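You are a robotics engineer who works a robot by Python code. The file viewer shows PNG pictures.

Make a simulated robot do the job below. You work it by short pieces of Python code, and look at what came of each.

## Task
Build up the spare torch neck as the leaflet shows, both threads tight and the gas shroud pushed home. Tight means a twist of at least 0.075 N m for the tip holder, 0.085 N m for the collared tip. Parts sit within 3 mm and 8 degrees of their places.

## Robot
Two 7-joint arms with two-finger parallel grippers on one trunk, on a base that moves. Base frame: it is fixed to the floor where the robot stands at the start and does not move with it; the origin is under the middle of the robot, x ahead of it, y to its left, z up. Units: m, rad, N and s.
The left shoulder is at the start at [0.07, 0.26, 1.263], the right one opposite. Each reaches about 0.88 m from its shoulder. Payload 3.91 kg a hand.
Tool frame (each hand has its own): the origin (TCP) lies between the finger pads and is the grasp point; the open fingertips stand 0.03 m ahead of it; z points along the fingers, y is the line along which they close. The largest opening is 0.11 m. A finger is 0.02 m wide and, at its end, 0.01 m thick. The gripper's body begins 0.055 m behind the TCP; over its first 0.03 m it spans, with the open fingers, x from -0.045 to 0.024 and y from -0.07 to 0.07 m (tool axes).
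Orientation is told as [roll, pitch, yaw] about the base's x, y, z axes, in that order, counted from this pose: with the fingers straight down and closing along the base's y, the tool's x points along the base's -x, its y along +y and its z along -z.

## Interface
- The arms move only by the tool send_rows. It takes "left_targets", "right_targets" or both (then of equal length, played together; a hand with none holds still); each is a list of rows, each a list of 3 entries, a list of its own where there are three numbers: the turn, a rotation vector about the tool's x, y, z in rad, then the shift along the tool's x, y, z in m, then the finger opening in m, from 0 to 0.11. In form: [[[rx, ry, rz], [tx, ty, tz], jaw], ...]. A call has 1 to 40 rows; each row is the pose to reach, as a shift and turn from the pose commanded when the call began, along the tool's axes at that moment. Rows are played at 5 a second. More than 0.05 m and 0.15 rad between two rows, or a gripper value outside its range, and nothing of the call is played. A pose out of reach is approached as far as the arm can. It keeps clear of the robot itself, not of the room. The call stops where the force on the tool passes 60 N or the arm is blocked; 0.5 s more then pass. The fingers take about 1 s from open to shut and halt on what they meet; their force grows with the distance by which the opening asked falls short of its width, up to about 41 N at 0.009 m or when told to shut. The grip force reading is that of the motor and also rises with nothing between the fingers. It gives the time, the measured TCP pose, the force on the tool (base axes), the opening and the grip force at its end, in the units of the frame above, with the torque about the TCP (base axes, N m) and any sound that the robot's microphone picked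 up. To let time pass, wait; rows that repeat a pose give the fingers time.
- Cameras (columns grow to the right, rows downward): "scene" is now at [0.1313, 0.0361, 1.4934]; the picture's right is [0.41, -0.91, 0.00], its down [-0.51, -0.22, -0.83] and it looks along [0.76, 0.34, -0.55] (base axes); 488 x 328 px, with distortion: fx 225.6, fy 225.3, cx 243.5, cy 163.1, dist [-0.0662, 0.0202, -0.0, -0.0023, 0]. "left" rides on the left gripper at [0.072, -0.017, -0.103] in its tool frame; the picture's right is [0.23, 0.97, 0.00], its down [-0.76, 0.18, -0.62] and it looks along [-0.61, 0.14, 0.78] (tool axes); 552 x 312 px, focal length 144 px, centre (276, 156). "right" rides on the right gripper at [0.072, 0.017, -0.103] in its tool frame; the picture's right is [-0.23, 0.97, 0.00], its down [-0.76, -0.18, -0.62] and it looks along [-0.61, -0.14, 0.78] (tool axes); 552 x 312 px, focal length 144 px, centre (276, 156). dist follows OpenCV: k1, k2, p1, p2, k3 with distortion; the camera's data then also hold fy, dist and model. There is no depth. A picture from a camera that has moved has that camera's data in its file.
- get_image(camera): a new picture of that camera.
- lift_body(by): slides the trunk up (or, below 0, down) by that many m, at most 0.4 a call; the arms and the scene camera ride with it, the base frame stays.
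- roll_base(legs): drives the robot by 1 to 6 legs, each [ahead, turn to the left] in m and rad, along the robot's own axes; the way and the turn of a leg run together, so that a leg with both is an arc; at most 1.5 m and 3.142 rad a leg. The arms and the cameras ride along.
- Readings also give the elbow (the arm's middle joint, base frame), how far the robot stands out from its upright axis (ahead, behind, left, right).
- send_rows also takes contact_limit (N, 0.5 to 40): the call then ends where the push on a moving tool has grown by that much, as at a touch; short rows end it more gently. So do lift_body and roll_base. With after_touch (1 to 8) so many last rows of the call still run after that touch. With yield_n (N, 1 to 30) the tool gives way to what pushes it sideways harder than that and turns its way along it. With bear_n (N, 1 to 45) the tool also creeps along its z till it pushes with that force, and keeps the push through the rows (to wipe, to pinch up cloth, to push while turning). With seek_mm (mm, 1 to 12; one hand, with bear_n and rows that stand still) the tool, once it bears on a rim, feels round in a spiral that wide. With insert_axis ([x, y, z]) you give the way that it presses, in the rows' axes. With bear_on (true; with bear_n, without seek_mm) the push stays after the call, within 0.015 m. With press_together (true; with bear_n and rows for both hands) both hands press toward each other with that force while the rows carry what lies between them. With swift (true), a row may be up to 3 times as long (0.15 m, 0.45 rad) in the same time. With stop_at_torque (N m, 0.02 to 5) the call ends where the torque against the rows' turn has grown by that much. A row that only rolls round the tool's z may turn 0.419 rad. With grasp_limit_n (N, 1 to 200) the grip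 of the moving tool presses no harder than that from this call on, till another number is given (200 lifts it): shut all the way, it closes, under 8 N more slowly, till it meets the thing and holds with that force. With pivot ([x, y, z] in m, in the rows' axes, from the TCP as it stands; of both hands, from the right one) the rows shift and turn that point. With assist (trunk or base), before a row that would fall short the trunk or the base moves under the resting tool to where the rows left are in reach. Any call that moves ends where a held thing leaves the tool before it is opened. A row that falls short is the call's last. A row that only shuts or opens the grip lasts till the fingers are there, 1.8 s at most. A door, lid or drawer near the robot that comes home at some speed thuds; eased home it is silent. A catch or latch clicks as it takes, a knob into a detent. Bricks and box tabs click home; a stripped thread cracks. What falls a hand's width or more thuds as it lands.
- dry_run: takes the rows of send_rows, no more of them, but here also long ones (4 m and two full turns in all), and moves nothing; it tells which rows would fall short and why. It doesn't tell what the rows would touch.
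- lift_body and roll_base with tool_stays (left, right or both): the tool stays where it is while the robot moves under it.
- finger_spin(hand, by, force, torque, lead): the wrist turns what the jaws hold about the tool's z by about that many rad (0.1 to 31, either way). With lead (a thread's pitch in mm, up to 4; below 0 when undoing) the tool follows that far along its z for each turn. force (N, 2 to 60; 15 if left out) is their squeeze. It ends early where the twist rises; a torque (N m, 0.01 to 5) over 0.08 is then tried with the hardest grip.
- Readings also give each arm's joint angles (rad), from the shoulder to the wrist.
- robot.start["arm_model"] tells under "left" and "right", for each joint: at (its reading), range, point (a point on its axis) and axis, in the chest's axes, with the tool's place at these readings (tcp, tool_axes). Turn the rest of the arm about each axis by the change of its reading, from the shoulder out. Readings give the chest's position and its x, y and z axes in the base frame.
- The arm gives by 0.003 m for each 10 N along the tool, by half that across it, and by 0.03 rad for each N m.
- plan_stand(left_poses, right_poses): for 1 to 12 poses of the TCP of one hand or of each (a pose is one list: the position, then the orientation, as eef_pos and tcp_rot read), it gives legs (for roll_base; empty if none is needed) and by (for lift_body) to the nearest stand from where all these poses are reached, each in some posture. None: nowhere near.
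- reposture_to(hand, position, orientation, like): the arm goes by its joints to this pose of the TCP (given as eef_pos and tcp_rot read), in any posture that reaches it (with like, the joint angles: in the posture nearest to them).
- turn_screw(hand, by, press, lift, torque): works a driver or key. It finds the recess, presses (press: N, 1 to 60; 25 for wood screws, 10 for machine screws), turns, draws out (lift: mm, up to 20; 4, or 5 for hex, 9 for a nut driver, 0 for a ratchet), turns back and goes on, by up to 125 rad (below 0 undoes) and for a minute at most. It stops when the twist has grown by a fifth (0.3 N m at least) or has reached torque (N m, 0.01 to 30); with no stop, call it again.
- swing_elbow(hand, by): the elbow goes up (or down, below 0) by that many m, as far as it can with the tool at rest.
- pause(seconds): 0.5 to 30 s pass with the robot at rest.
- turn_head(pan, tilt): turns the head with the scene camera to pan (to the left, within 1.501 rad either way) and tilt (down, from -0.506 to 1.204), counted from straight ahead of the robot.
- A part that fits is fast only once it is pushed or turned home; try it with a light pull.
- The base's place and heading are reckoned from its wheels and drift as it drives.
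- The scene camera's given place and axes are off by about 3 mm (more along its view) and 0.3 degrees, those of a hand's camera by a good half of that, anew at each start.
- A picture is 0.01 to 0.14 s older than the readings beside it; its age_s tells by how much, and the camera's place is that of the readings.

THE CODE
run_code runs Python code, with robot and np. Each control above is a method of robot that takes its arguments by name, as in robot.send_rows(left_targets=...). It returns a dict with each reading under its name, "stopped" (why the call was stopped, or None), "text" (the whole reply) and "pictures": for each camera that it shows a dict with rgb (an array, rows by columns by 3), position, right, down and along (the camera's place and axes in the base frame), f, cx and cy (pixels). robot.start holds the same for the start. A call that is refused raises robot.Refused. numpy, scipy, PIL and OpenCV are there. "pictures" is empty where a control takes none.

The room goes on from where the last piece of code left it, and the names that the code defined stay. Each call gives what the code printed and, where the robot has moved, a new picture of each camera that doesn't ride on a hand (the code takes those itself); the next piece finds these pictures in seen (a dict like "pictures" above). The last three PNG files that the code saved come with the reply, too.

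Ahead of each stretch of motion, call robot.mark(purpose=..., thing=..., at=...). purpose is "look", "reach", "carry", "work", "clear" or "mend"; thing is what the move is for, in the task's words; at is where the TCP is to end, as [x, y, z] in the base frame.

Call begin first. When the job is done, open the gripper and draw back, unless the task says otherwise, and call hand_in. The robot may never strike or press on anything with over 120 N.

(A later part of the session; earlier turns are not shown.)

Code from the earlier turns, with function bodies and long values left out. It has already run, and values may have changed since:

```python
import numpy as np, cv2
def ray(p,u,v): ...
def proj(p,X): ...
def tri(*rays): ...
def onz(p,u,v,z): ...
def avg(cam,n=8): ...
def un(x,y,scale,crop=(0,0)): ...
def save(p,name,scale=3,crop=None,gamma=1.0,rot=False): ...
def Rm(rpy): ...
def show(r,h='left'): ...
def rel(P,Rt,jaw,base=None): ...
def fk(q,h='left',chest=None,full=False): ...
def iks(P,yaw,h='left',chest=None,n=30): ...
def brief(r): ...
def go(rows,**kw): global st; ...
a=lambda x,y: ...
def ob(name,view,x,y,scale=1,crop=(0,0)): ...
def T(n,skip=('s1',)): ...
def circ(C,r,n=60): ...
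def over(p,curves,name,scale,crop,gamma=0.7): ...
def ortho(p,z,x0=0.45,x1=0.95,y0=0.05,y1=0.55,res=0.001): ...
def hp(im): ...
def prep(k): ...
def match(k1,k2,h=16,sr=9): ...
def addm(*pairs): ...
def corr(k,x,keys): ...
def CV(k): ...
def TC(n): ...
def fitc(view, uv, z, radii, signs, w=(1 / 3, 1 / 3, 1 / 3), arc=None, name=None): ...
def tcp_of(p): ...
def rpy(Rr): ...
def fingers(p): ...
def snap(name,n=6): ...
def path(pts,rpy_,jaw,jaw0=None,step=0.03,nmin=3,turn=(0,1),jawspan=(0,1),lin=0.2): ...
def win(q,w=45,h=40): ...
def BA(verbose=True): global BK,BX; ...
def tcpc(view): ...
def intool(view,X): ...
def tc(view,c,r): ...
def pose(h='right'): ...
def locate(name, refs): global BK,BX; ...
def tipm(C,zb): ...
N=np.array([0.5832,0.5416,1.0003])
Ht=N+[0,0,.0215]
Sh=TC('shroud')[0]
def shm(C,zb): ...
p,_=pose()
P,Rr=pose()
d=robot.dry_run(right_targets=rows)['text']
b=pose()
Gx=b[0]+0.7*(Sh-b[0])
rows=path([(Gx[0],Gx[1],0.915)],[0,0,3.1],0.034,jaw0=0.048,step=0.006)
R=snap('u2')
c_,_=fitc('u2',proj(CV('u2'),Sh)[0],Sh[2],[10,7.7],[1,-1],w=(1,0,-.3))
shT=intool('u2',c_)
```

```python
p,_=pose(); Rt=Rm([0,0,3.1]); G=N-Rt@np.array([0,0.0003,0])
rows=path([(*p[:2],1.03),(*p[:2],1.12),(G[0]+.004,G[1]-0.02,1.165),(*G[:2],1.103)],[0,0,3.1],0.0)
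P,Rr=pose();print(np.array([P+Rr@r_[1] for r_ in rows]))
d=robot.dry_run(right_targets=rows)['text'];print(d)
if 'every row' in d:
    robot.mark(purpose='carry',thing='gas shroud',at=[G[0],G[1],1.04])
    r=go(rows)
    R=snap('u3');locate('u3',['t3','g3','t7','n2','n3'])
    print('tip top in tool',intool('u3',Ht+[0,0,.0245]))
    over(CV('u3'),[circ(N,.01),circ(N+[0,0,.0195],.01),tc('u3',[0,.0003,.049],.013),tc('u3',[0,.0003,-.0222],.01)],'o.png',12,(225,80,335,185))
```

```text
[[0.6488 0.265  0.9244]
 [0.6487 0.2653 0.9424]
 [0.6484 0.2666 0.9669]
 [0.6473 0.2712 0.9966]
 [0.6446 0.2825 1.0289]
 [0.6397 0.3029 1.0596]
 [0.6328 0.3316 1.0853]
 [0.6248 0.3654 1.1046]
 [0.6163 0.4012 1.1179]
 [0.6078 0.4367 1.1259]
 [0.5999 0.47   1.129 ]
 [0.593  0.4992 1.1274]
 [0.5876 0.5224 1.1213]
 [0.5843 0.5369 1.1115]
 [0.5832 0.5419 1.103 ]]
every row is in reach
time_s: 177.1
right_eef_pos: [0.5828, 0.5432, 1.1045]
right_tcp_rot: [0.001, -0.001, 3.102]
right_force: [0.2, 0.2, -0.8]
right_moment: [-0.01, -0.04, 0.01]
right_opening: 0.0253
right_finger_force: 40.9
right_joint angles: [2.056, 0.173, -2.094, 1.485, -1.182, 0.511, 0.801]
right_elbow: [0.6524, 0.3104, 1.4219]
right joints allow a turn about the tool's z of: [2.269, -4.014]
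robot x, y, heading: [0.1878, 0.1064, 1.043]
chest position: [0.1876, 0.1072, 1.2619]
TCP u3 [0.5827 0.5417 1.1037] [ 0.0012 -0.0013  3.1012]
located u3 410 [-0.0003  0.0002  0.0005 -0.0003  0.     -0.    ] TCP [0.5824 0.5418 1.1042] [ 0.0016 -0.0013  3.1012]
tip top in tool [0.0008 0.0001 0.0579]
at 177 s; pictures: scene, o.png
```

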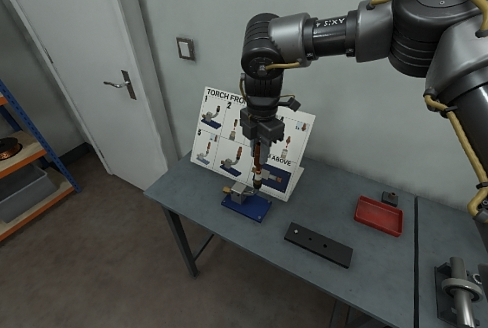

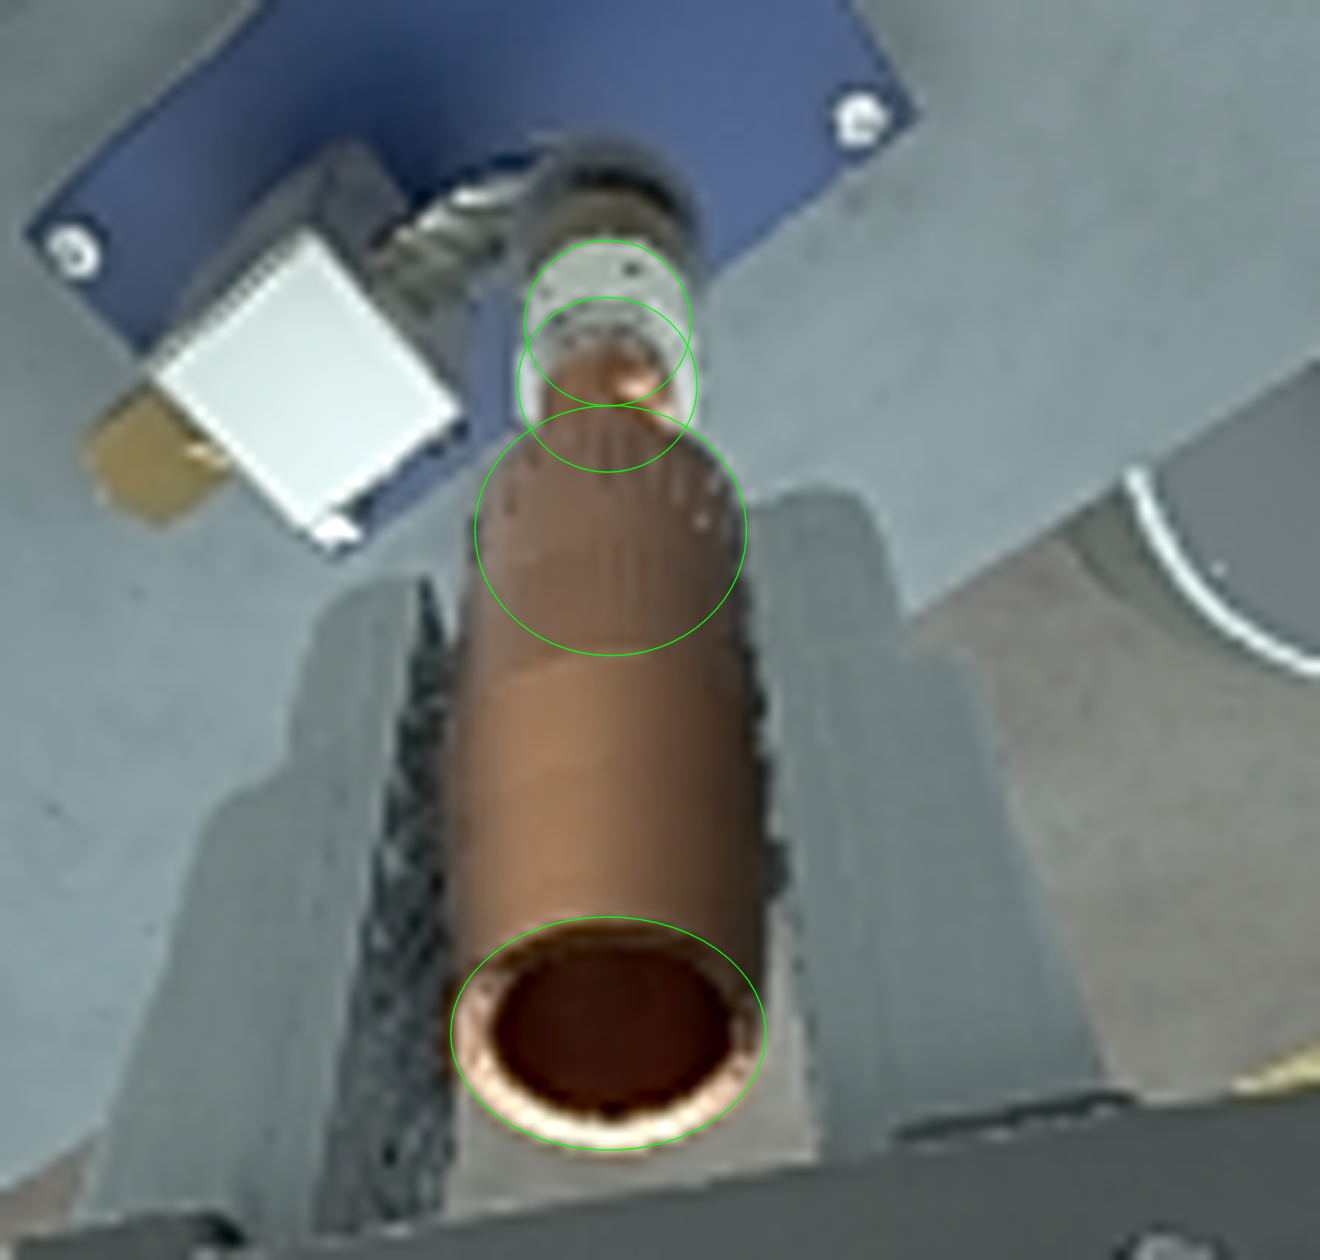

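```python
b=pose(); Gx=b[0]+0.7*(G-b[0]); Rh=Rm([0.0012,-0.0005,3.101])
zs=[1.100,1.095,1.090,1.085,1.080,1.076,1.073,1.071,1.069,1.067,1.064,1.060,1.056,1.052,1.049,1.046,1.043,1.040,1.037,1.034,1.031]
r=go([rel((Gx[0],Gx[1],z),Rh,0.0,b) for z in zs],contact_limit=5)
R=snap('u4');locate('u4',['u3','g4','t7','n2','n3','n4'])
print('neck top in tool',intool('u4',N))
over(CV('u4'),[circ(N-[0,0,.019],.0125),tc('u4',[0,.0003,.049],.013),tc('u4',[0,.0003,-.0222],.01)],'o.png',12,(225,80,335,185))
```

```text
time_s: 181.8
right_eef_pos: [0.5835, 0.5416, 1.032]
right_tcp_rot: [0.001, 0.001, 3.1]
right_force: [0.0, -0.6, 1.5]
right_moment: [-0.02, 0.0, 0.03]
right_opening: 0.0253
right_finger_force: 40.4
right_joint angles: [1.925, 0.173, -2.124, 1.492, -1.11, 0.384, 0.826]
right_elbow: [0.6626, 0.329, 1.3807]
right joints allow a turn about the tool's z of: [2.269, -4.014]
robot x, y, heading: [0.1878, 0.1064, 1.043]
chest position: [0.1878, 0.107, 1.2617]
TCP u4 [0.5849 0.5417 1.0313] [-0.0004 -0.0001  3.1017]
located u4 481 [-0.0009  0.0002  0.0005 -0.0005  0.0012 -0.0009] TCP [0.5839 0.5419 1.0318] [ 0.0001 -0.0012  3.1008]
neck top in tool [-0.0006  0.0003  0.0315]
at 182 s; pictures: scene, o.png
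```

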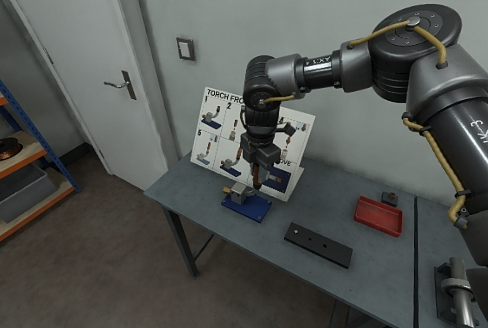

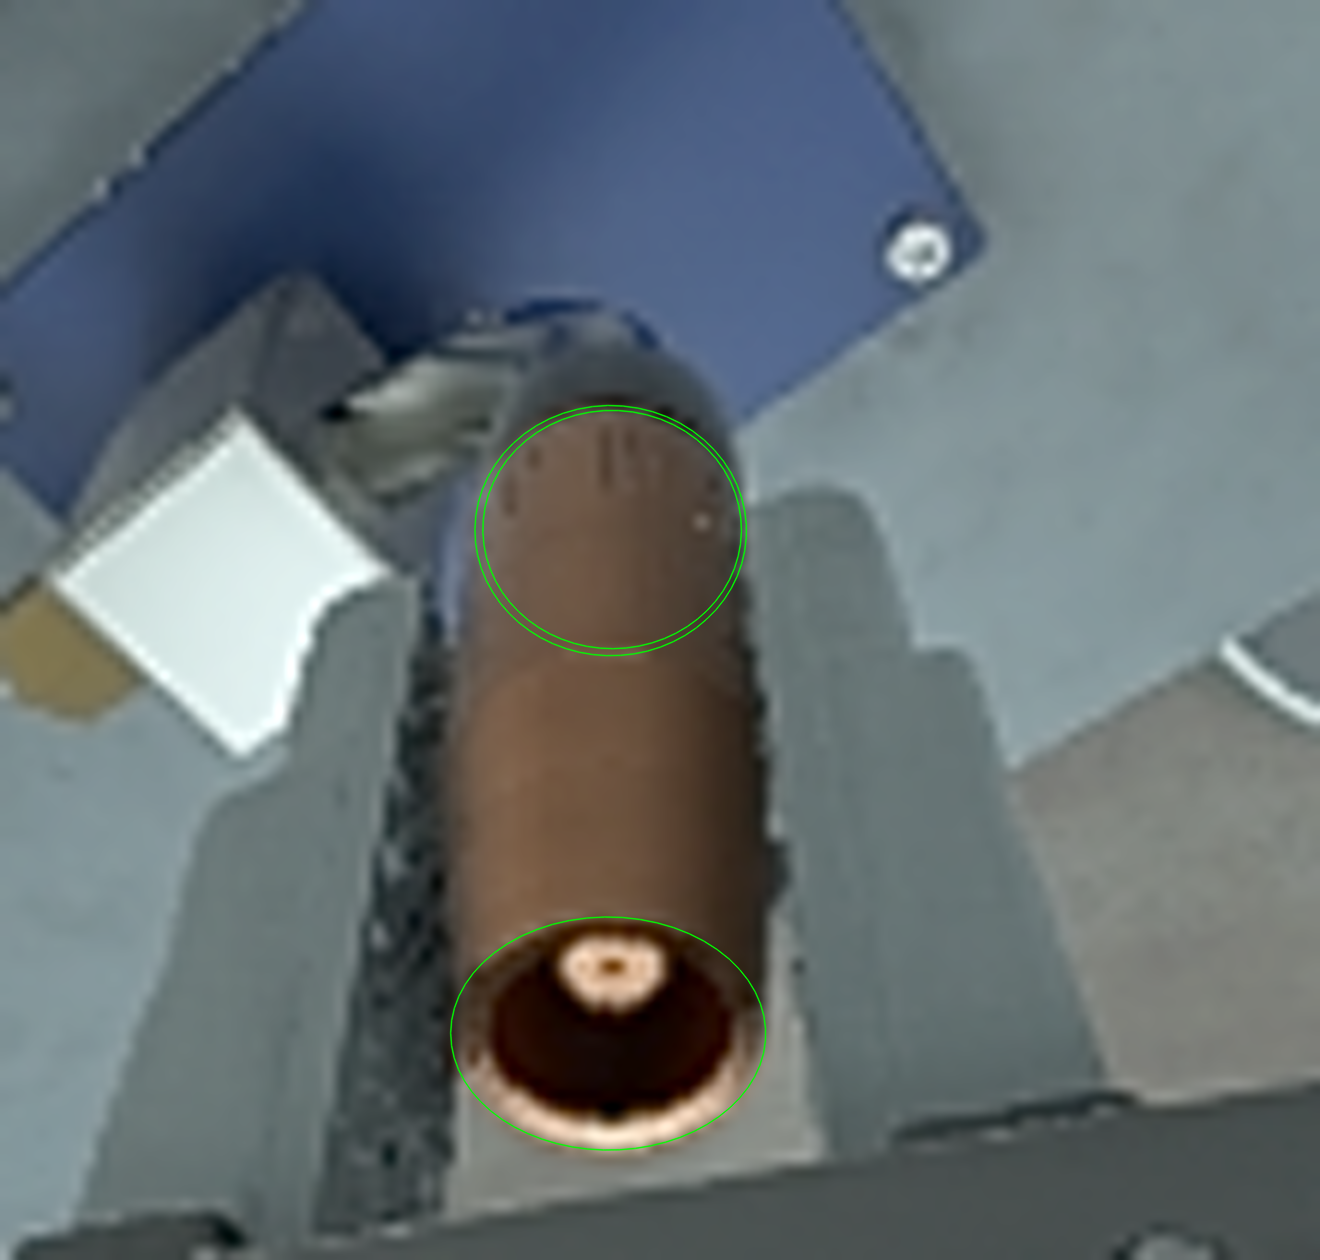

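```python
robot.mark(purpose='work',thing='gas shroud',at=[G[0],G[1],1.030])
r=go([[[0,0,0],[0,0,0],0.0]]*8,bear_n=25)
R=snap('u5');locate('u5',['u4','u3','g4','t7','n3','n4'])
print('neck top in tool',intool('u5',N))
over(CV('u5'),[circ(N-[0,0,.019],.0125),tc('u5',[0,.0003,.049],.013),tc('u5',[0,.0003,-.0222],.01)],'o.png',12,(225,80,335,185))
```

```text
time_s: 183.5
right_eef_pos: [0.5839, 0.5422, 1.0313]
right_tcp_rot: [-0.001, 0.003, 3.099]
right_force: [2.5, -0.3, 24.1]
right_mean force: [2.74, -0.86, 19.6]
right_moment: [-0.21, 0.1, 0.03]
right_opening: 0.0253
right_finger_force: 40.8
right_joint angles: [1.918, 0.173, -2.124, 1.485, -1.11, 0.382, 0.82]
right_elbow: [0.6621, 0.3299, 1.3757]
right joints allow a turn about the tool's z of: [2.269, -4.014]
robot x, y, heading: [0.1878, 0.1064, 1.043]
chest position: [0.1867, 0.1055, 1.2634]
heard: snap
TCP u5 [0.5841 0.5414 1.0307] [-0.0013 -0.001   3.0999]
located u5 480 [-0.0001 -0.0001  0.      0.001   0.0006  0.0002] TCP [0.5839 0.5414 1.0308] [-0.0022 -0.0017  3.1001]
neck top in tool [-0.0007 -0.0001  0.0305]
at 184 s; pictures: scene, o.png
```

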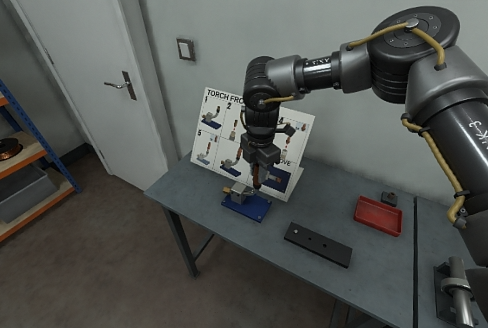

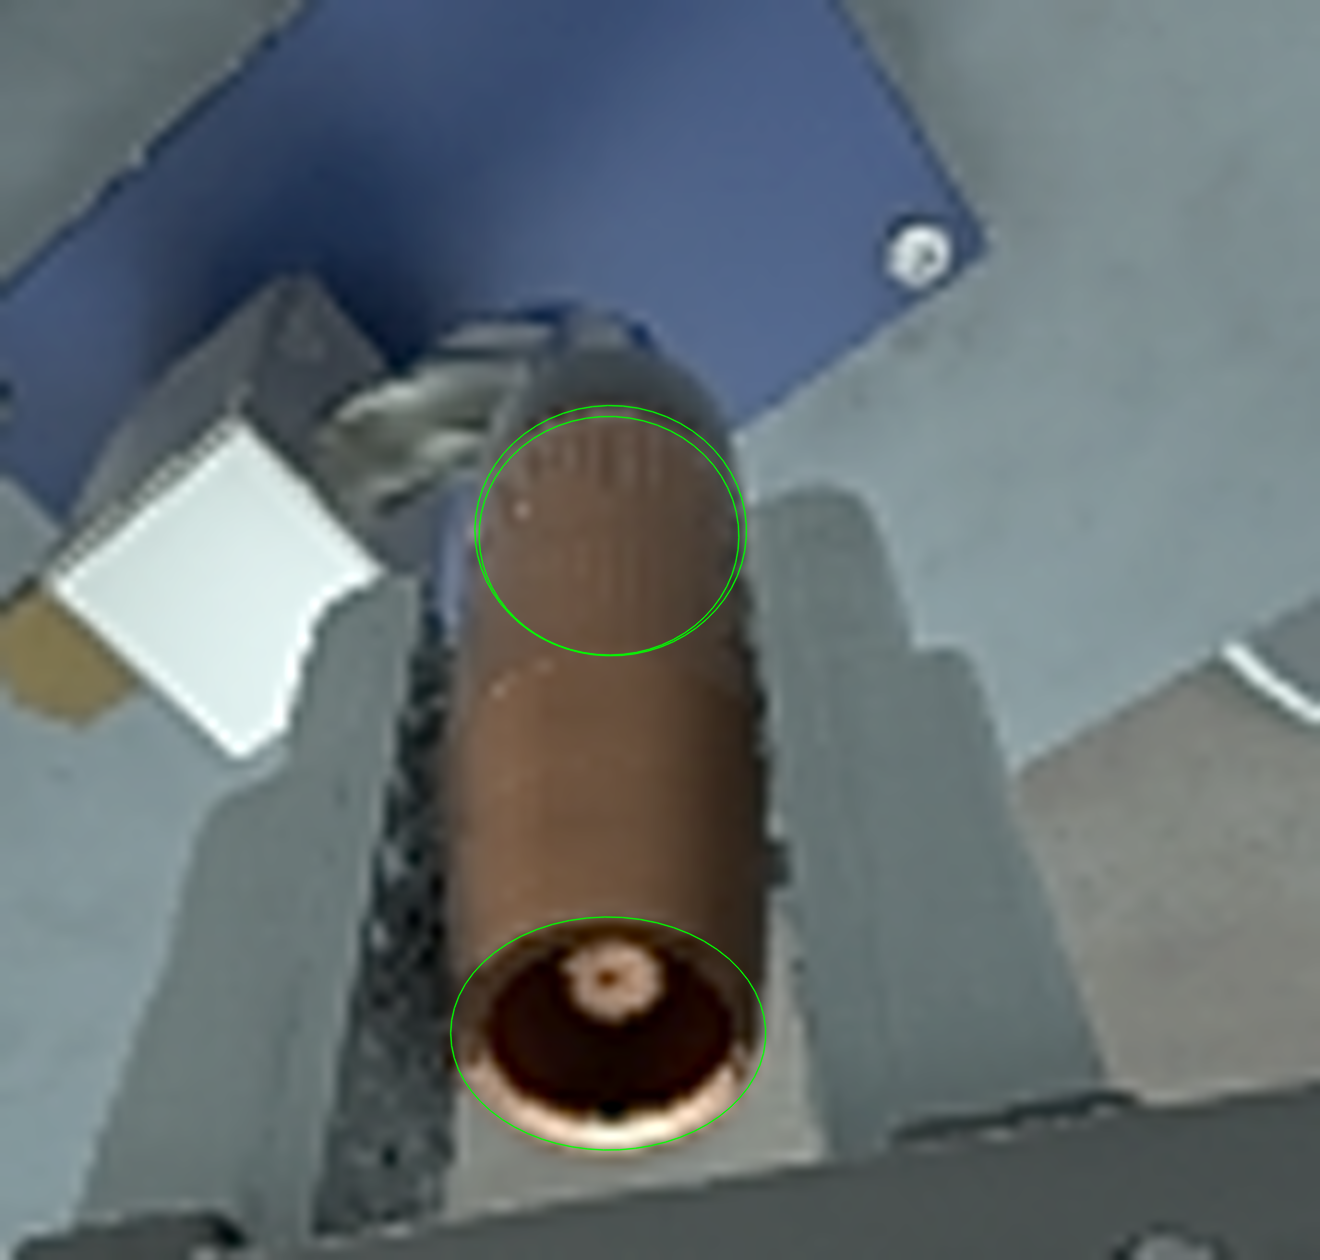

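```python
robot.mark(purpose='work',thing='gas shroud',at=[G[0],G[1],1.032])
r=go([[[0,0,0],[0,0,-d],0.0] for d in (0.0007,0.0014,0.0014)])
```

```text
time_s: 184.2
right_eef_pos: [0.5839, 0.5422, 1.0313]
right_tcp_rot: [-0.001, 0.003, 3.099]
right_force: [1.9, -0.3, 21.0]
right_moment: [-0.16, 0.06, 0.04]
right_opening: 0.0253
right_finger_force: 41.1
right_joint angles: [1.918, 0.173, -2.122, 1.487, -1.11, 0.382, 0.822]
right_elbow: [0.6621, 0.3299, 1.3757]
right joints allow a turn about the tool's z of: [2.269, -4.014]
robot x, y, heading: [0.1878, 0.1064, 1.043]
chest position: [0.1868, 0.1058, 1.2633]
at 184 s; pictures: scene
```

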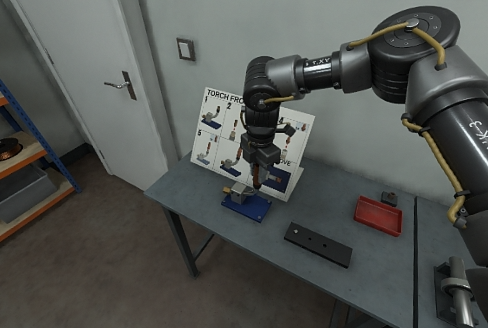

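```python
r=go([[[0,0,0],[0,0,-d],0.0] for d in (0.0025,0.005,0.0067,0.0077)])
fz=r['right_force'][2]
if fz>-2:
    k=max((21-fz)/7.7,2.0); d=min((fz+3.5)/k,3.5)/1e3; print(k,d)
    r=go([[[0,0,0],[0,0,-x],0.0] for x in (d/2,d)])
R=snap('u6');locate('u6',['u5','u4','t7','n3','n4'])
over(CV('u6'),[circ(N-[0,0,.019],.0125),tc('u6',[0,.0003,-.0222],.01)],'o.png',12,(225,80,335,185))
```

```text
time_s: 185.2
right_eef_pos: [0.5839, 0.5422, 1.0313]
right_tcp_rot: [0.001, 0.001, 3.099]
right_force: [-0.3, -0.5, 3.3]
right_moment: [0.03, 0.02, -0.02]
right_opening: 0.0253
right_finger_force: 41.0
right_joint angles: [1.92, 0.176, -2.119, 1.494, -1.112, 0.379, 0.826]
right_elbow: [0.6648, 0.3238, 1.3744]
right joints allow a turn about the tool's z of: [2.269, -4.014]
robot x, y, heading: [0.1878, 0.1064, 1.043]
chest position: [0.1863, 0.1059, 1.2624]
2.2987012987012987 0.0029581920903954803
time_s: 185.8
right_eef_pos: [0.5839, 0.5422, 1.0313]
right_tcp_rot: [0.001, 0.001, 3.099]
right_force: [0.6, -1.4, -3.0]
right_moment: [0.08, 0.0, -0.04]
right_opening: 0.0253
right_finger_force: 40.8
right_joint angles: [1.922, 0.176, -2.117, 1.496, -1.114, 0.379, 0.827]
right_elbow: [0.6648, 0.3238, 1.3744]
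right joints allow a turn about the tool's z of: [2.269, -4.014]
robot x, y, heading: [0.1878, 0.1064, 1.043]
chest position: [0.1885, 0.1074, 1.2622]
TCP u6 [0.5841 0.5415 1.0307] [-0.0004 -0.0016  3.1002]
located u6 401 [-0.0002  0.      0.0001  0.0006  0.0004  0.0003] TCP [0.5839 0.5416 1.0308] [-0.001  -0.002   3.1005]
at 186 s; pictures: scene, o.png
```

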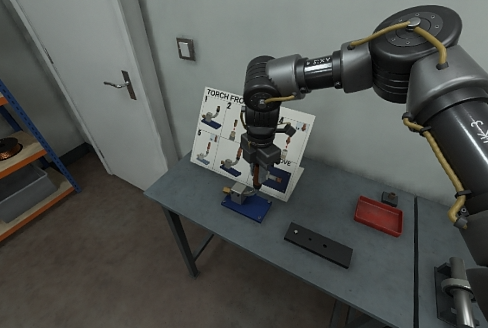

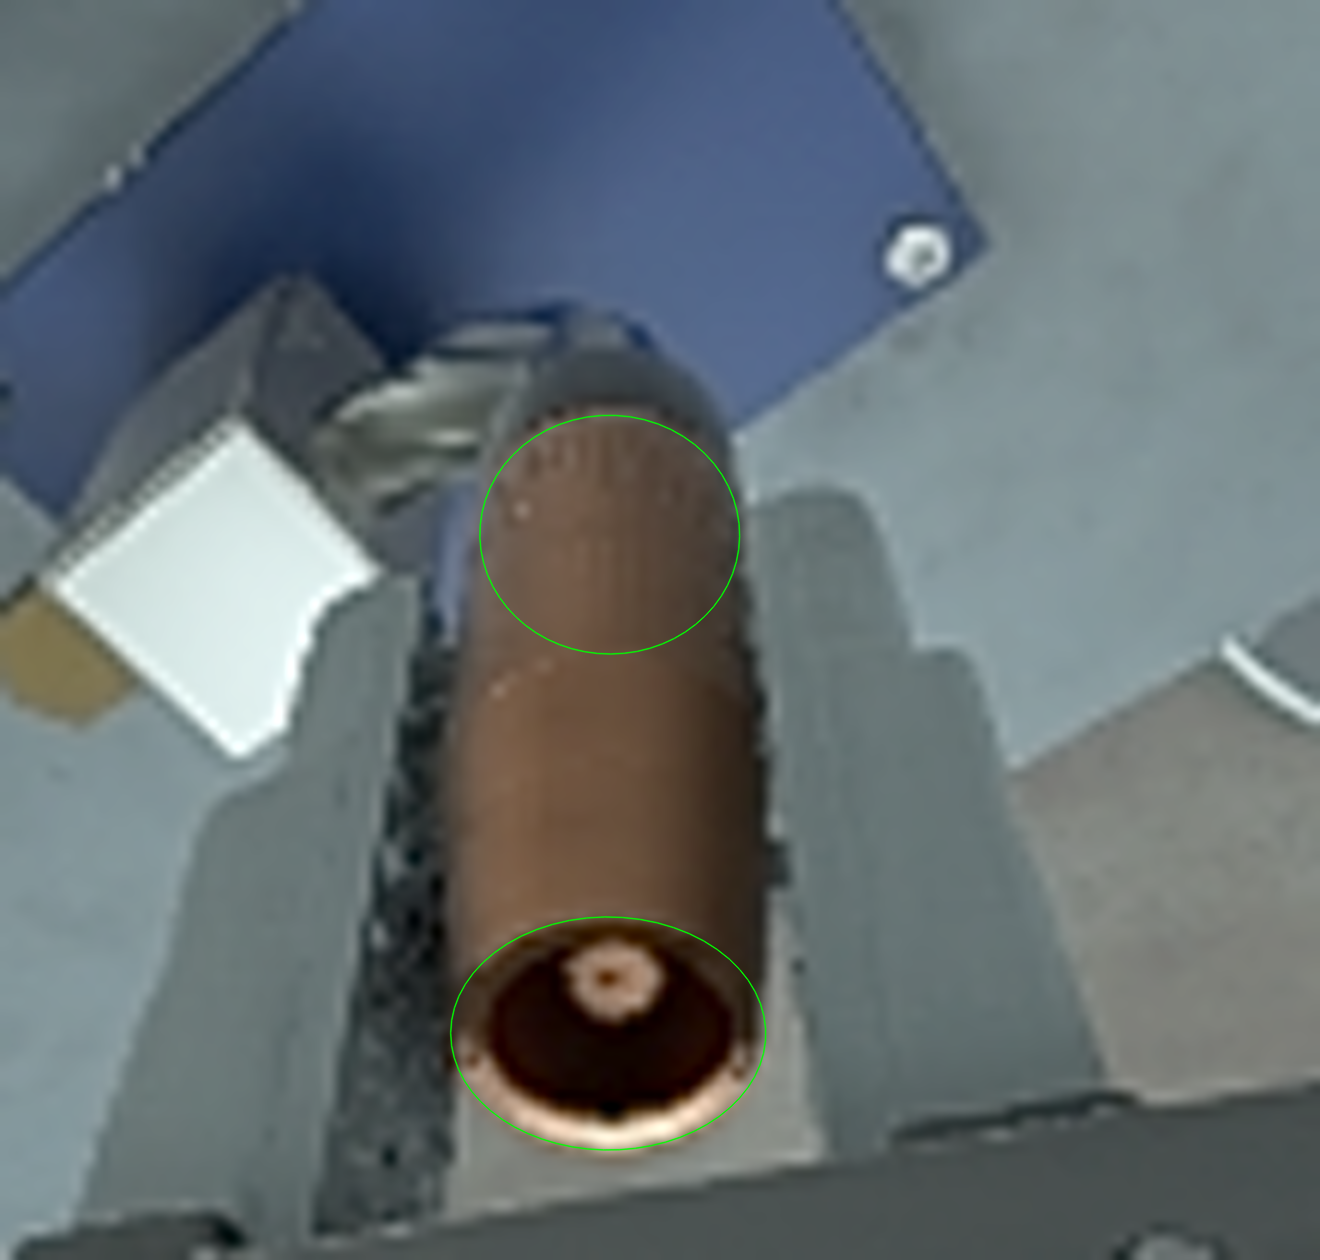

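```python
robot.mark(purpose='clear',thing='gas shroud',at=[0.61,0.38,1.16])
r=robot.send_rows(right_targets=[[[0,0,0],[0,0,0],0.05]]);st=r;print(r['right_opening'],r['stopped'],r.get('heard'))
p,_=pose()
r=go(path([(*p[:2],1.12),(*p[:2],1.16),(*p[:2],1.16),(0.61,0.38,1.16)],[0,0,3.1],0.08,jaw0=0.05,jawspan=(0,0.4)))
R=snap('z1');save(R,'r.png',2.5)
q=proj(CV('z1'),N+[0,0,.01])[0];print(q)
over(CV('z1'),[circ(N-[0,0,.019],.013),circ(N+[0,0,.052],.01)],'o.png',12,win(q,50,40))
save(avg('scene'),'s.png',6,(185,85,420,280),0.8)
```

```text
0.0501 None None
time_s: 189.0
right_eef_pos: [0.6075, 0.3794, 1.1583]
right_tcp_rot: [-0.001, 0.001, 3.099]
right_force: [-0.1, 0.2, 0.4]
right_moment: [-0.03, -0.03, 0.02]
right_opening: 0.0804
right_finger_force: 0.1
right_joint angles: [2.306, 0.555, -2.053, 2.122, -1.194, 0.487, 1.025]
right_elbow: [0.7309, 0.1723, 1.4784]
right joints allow a turn about the tool's z of: [1.92, -4.014]
robot x, y, heading: [0.1878, 0.1064, 1.043]
chest position: [0.1885, 0.1074, 1.2626]
TCP z1 [0.6093 0.3778 1.158 ] [-0.0016  0.0002  3.0989]
[199.8022 134.022 ]
at 189 s; pictures: scene, r.png, o.png, s.png
```

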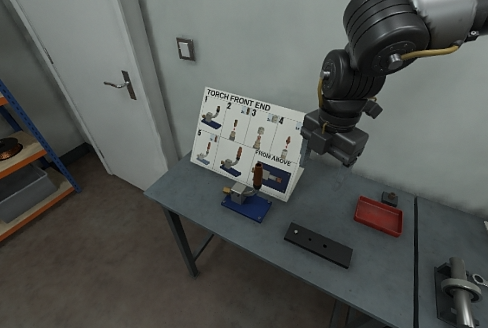

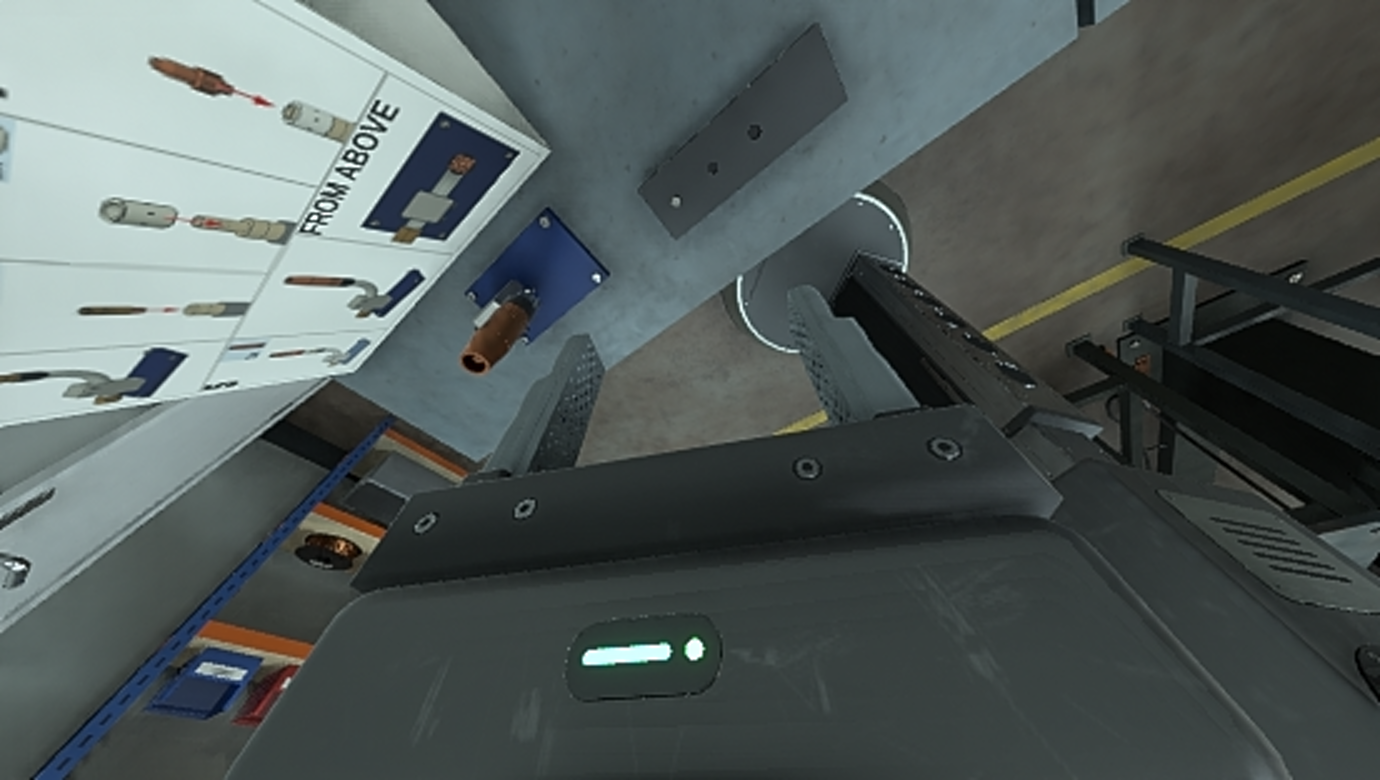

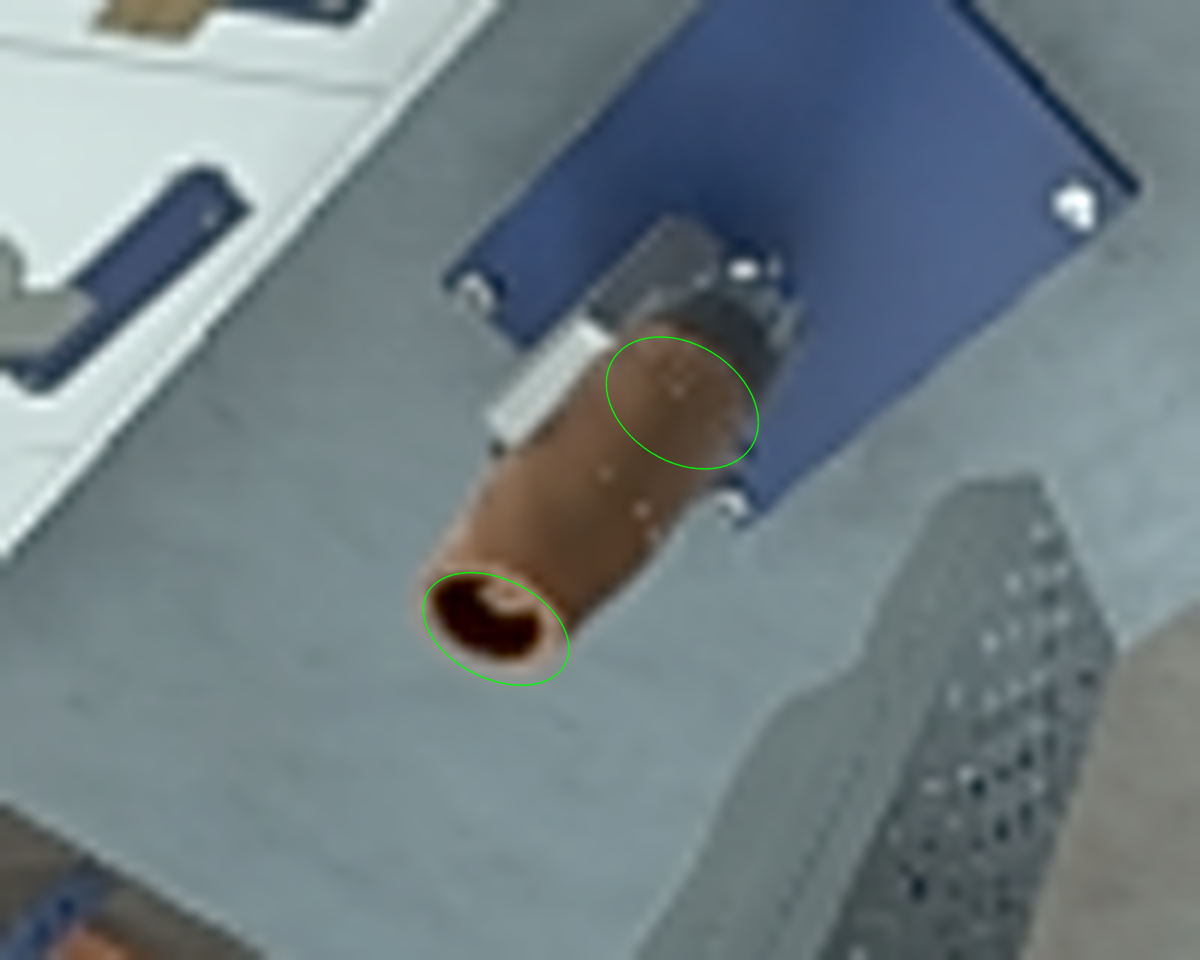

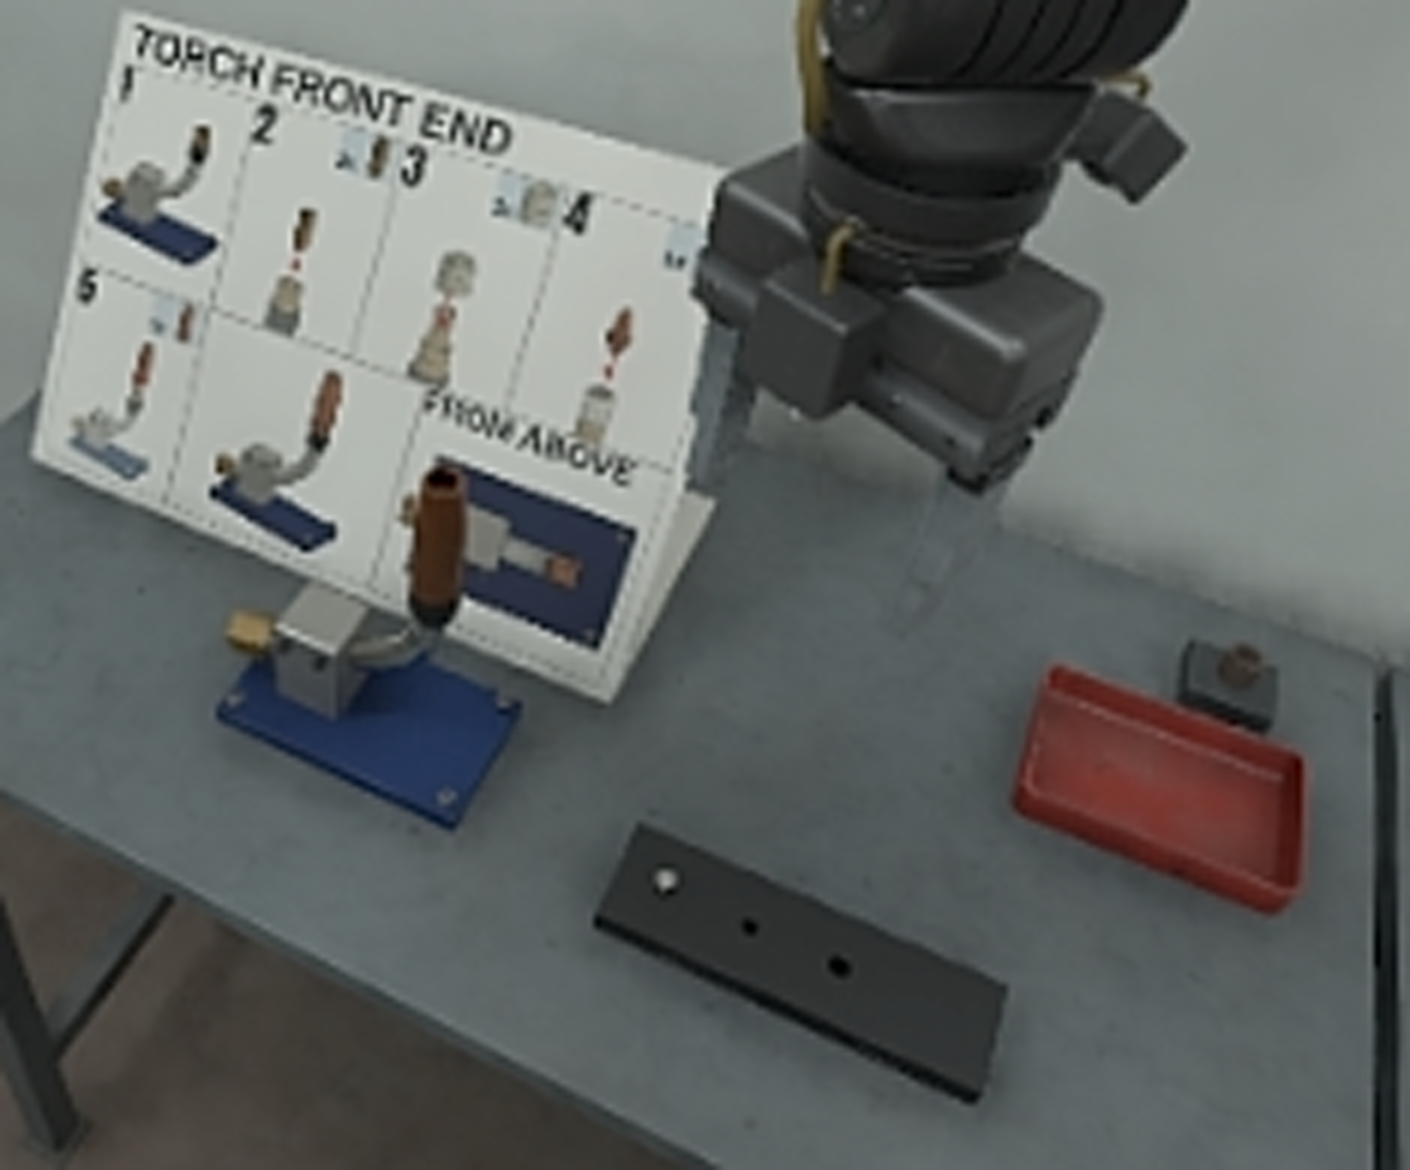

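Request:
hand_in()

```text
Handed in.
```

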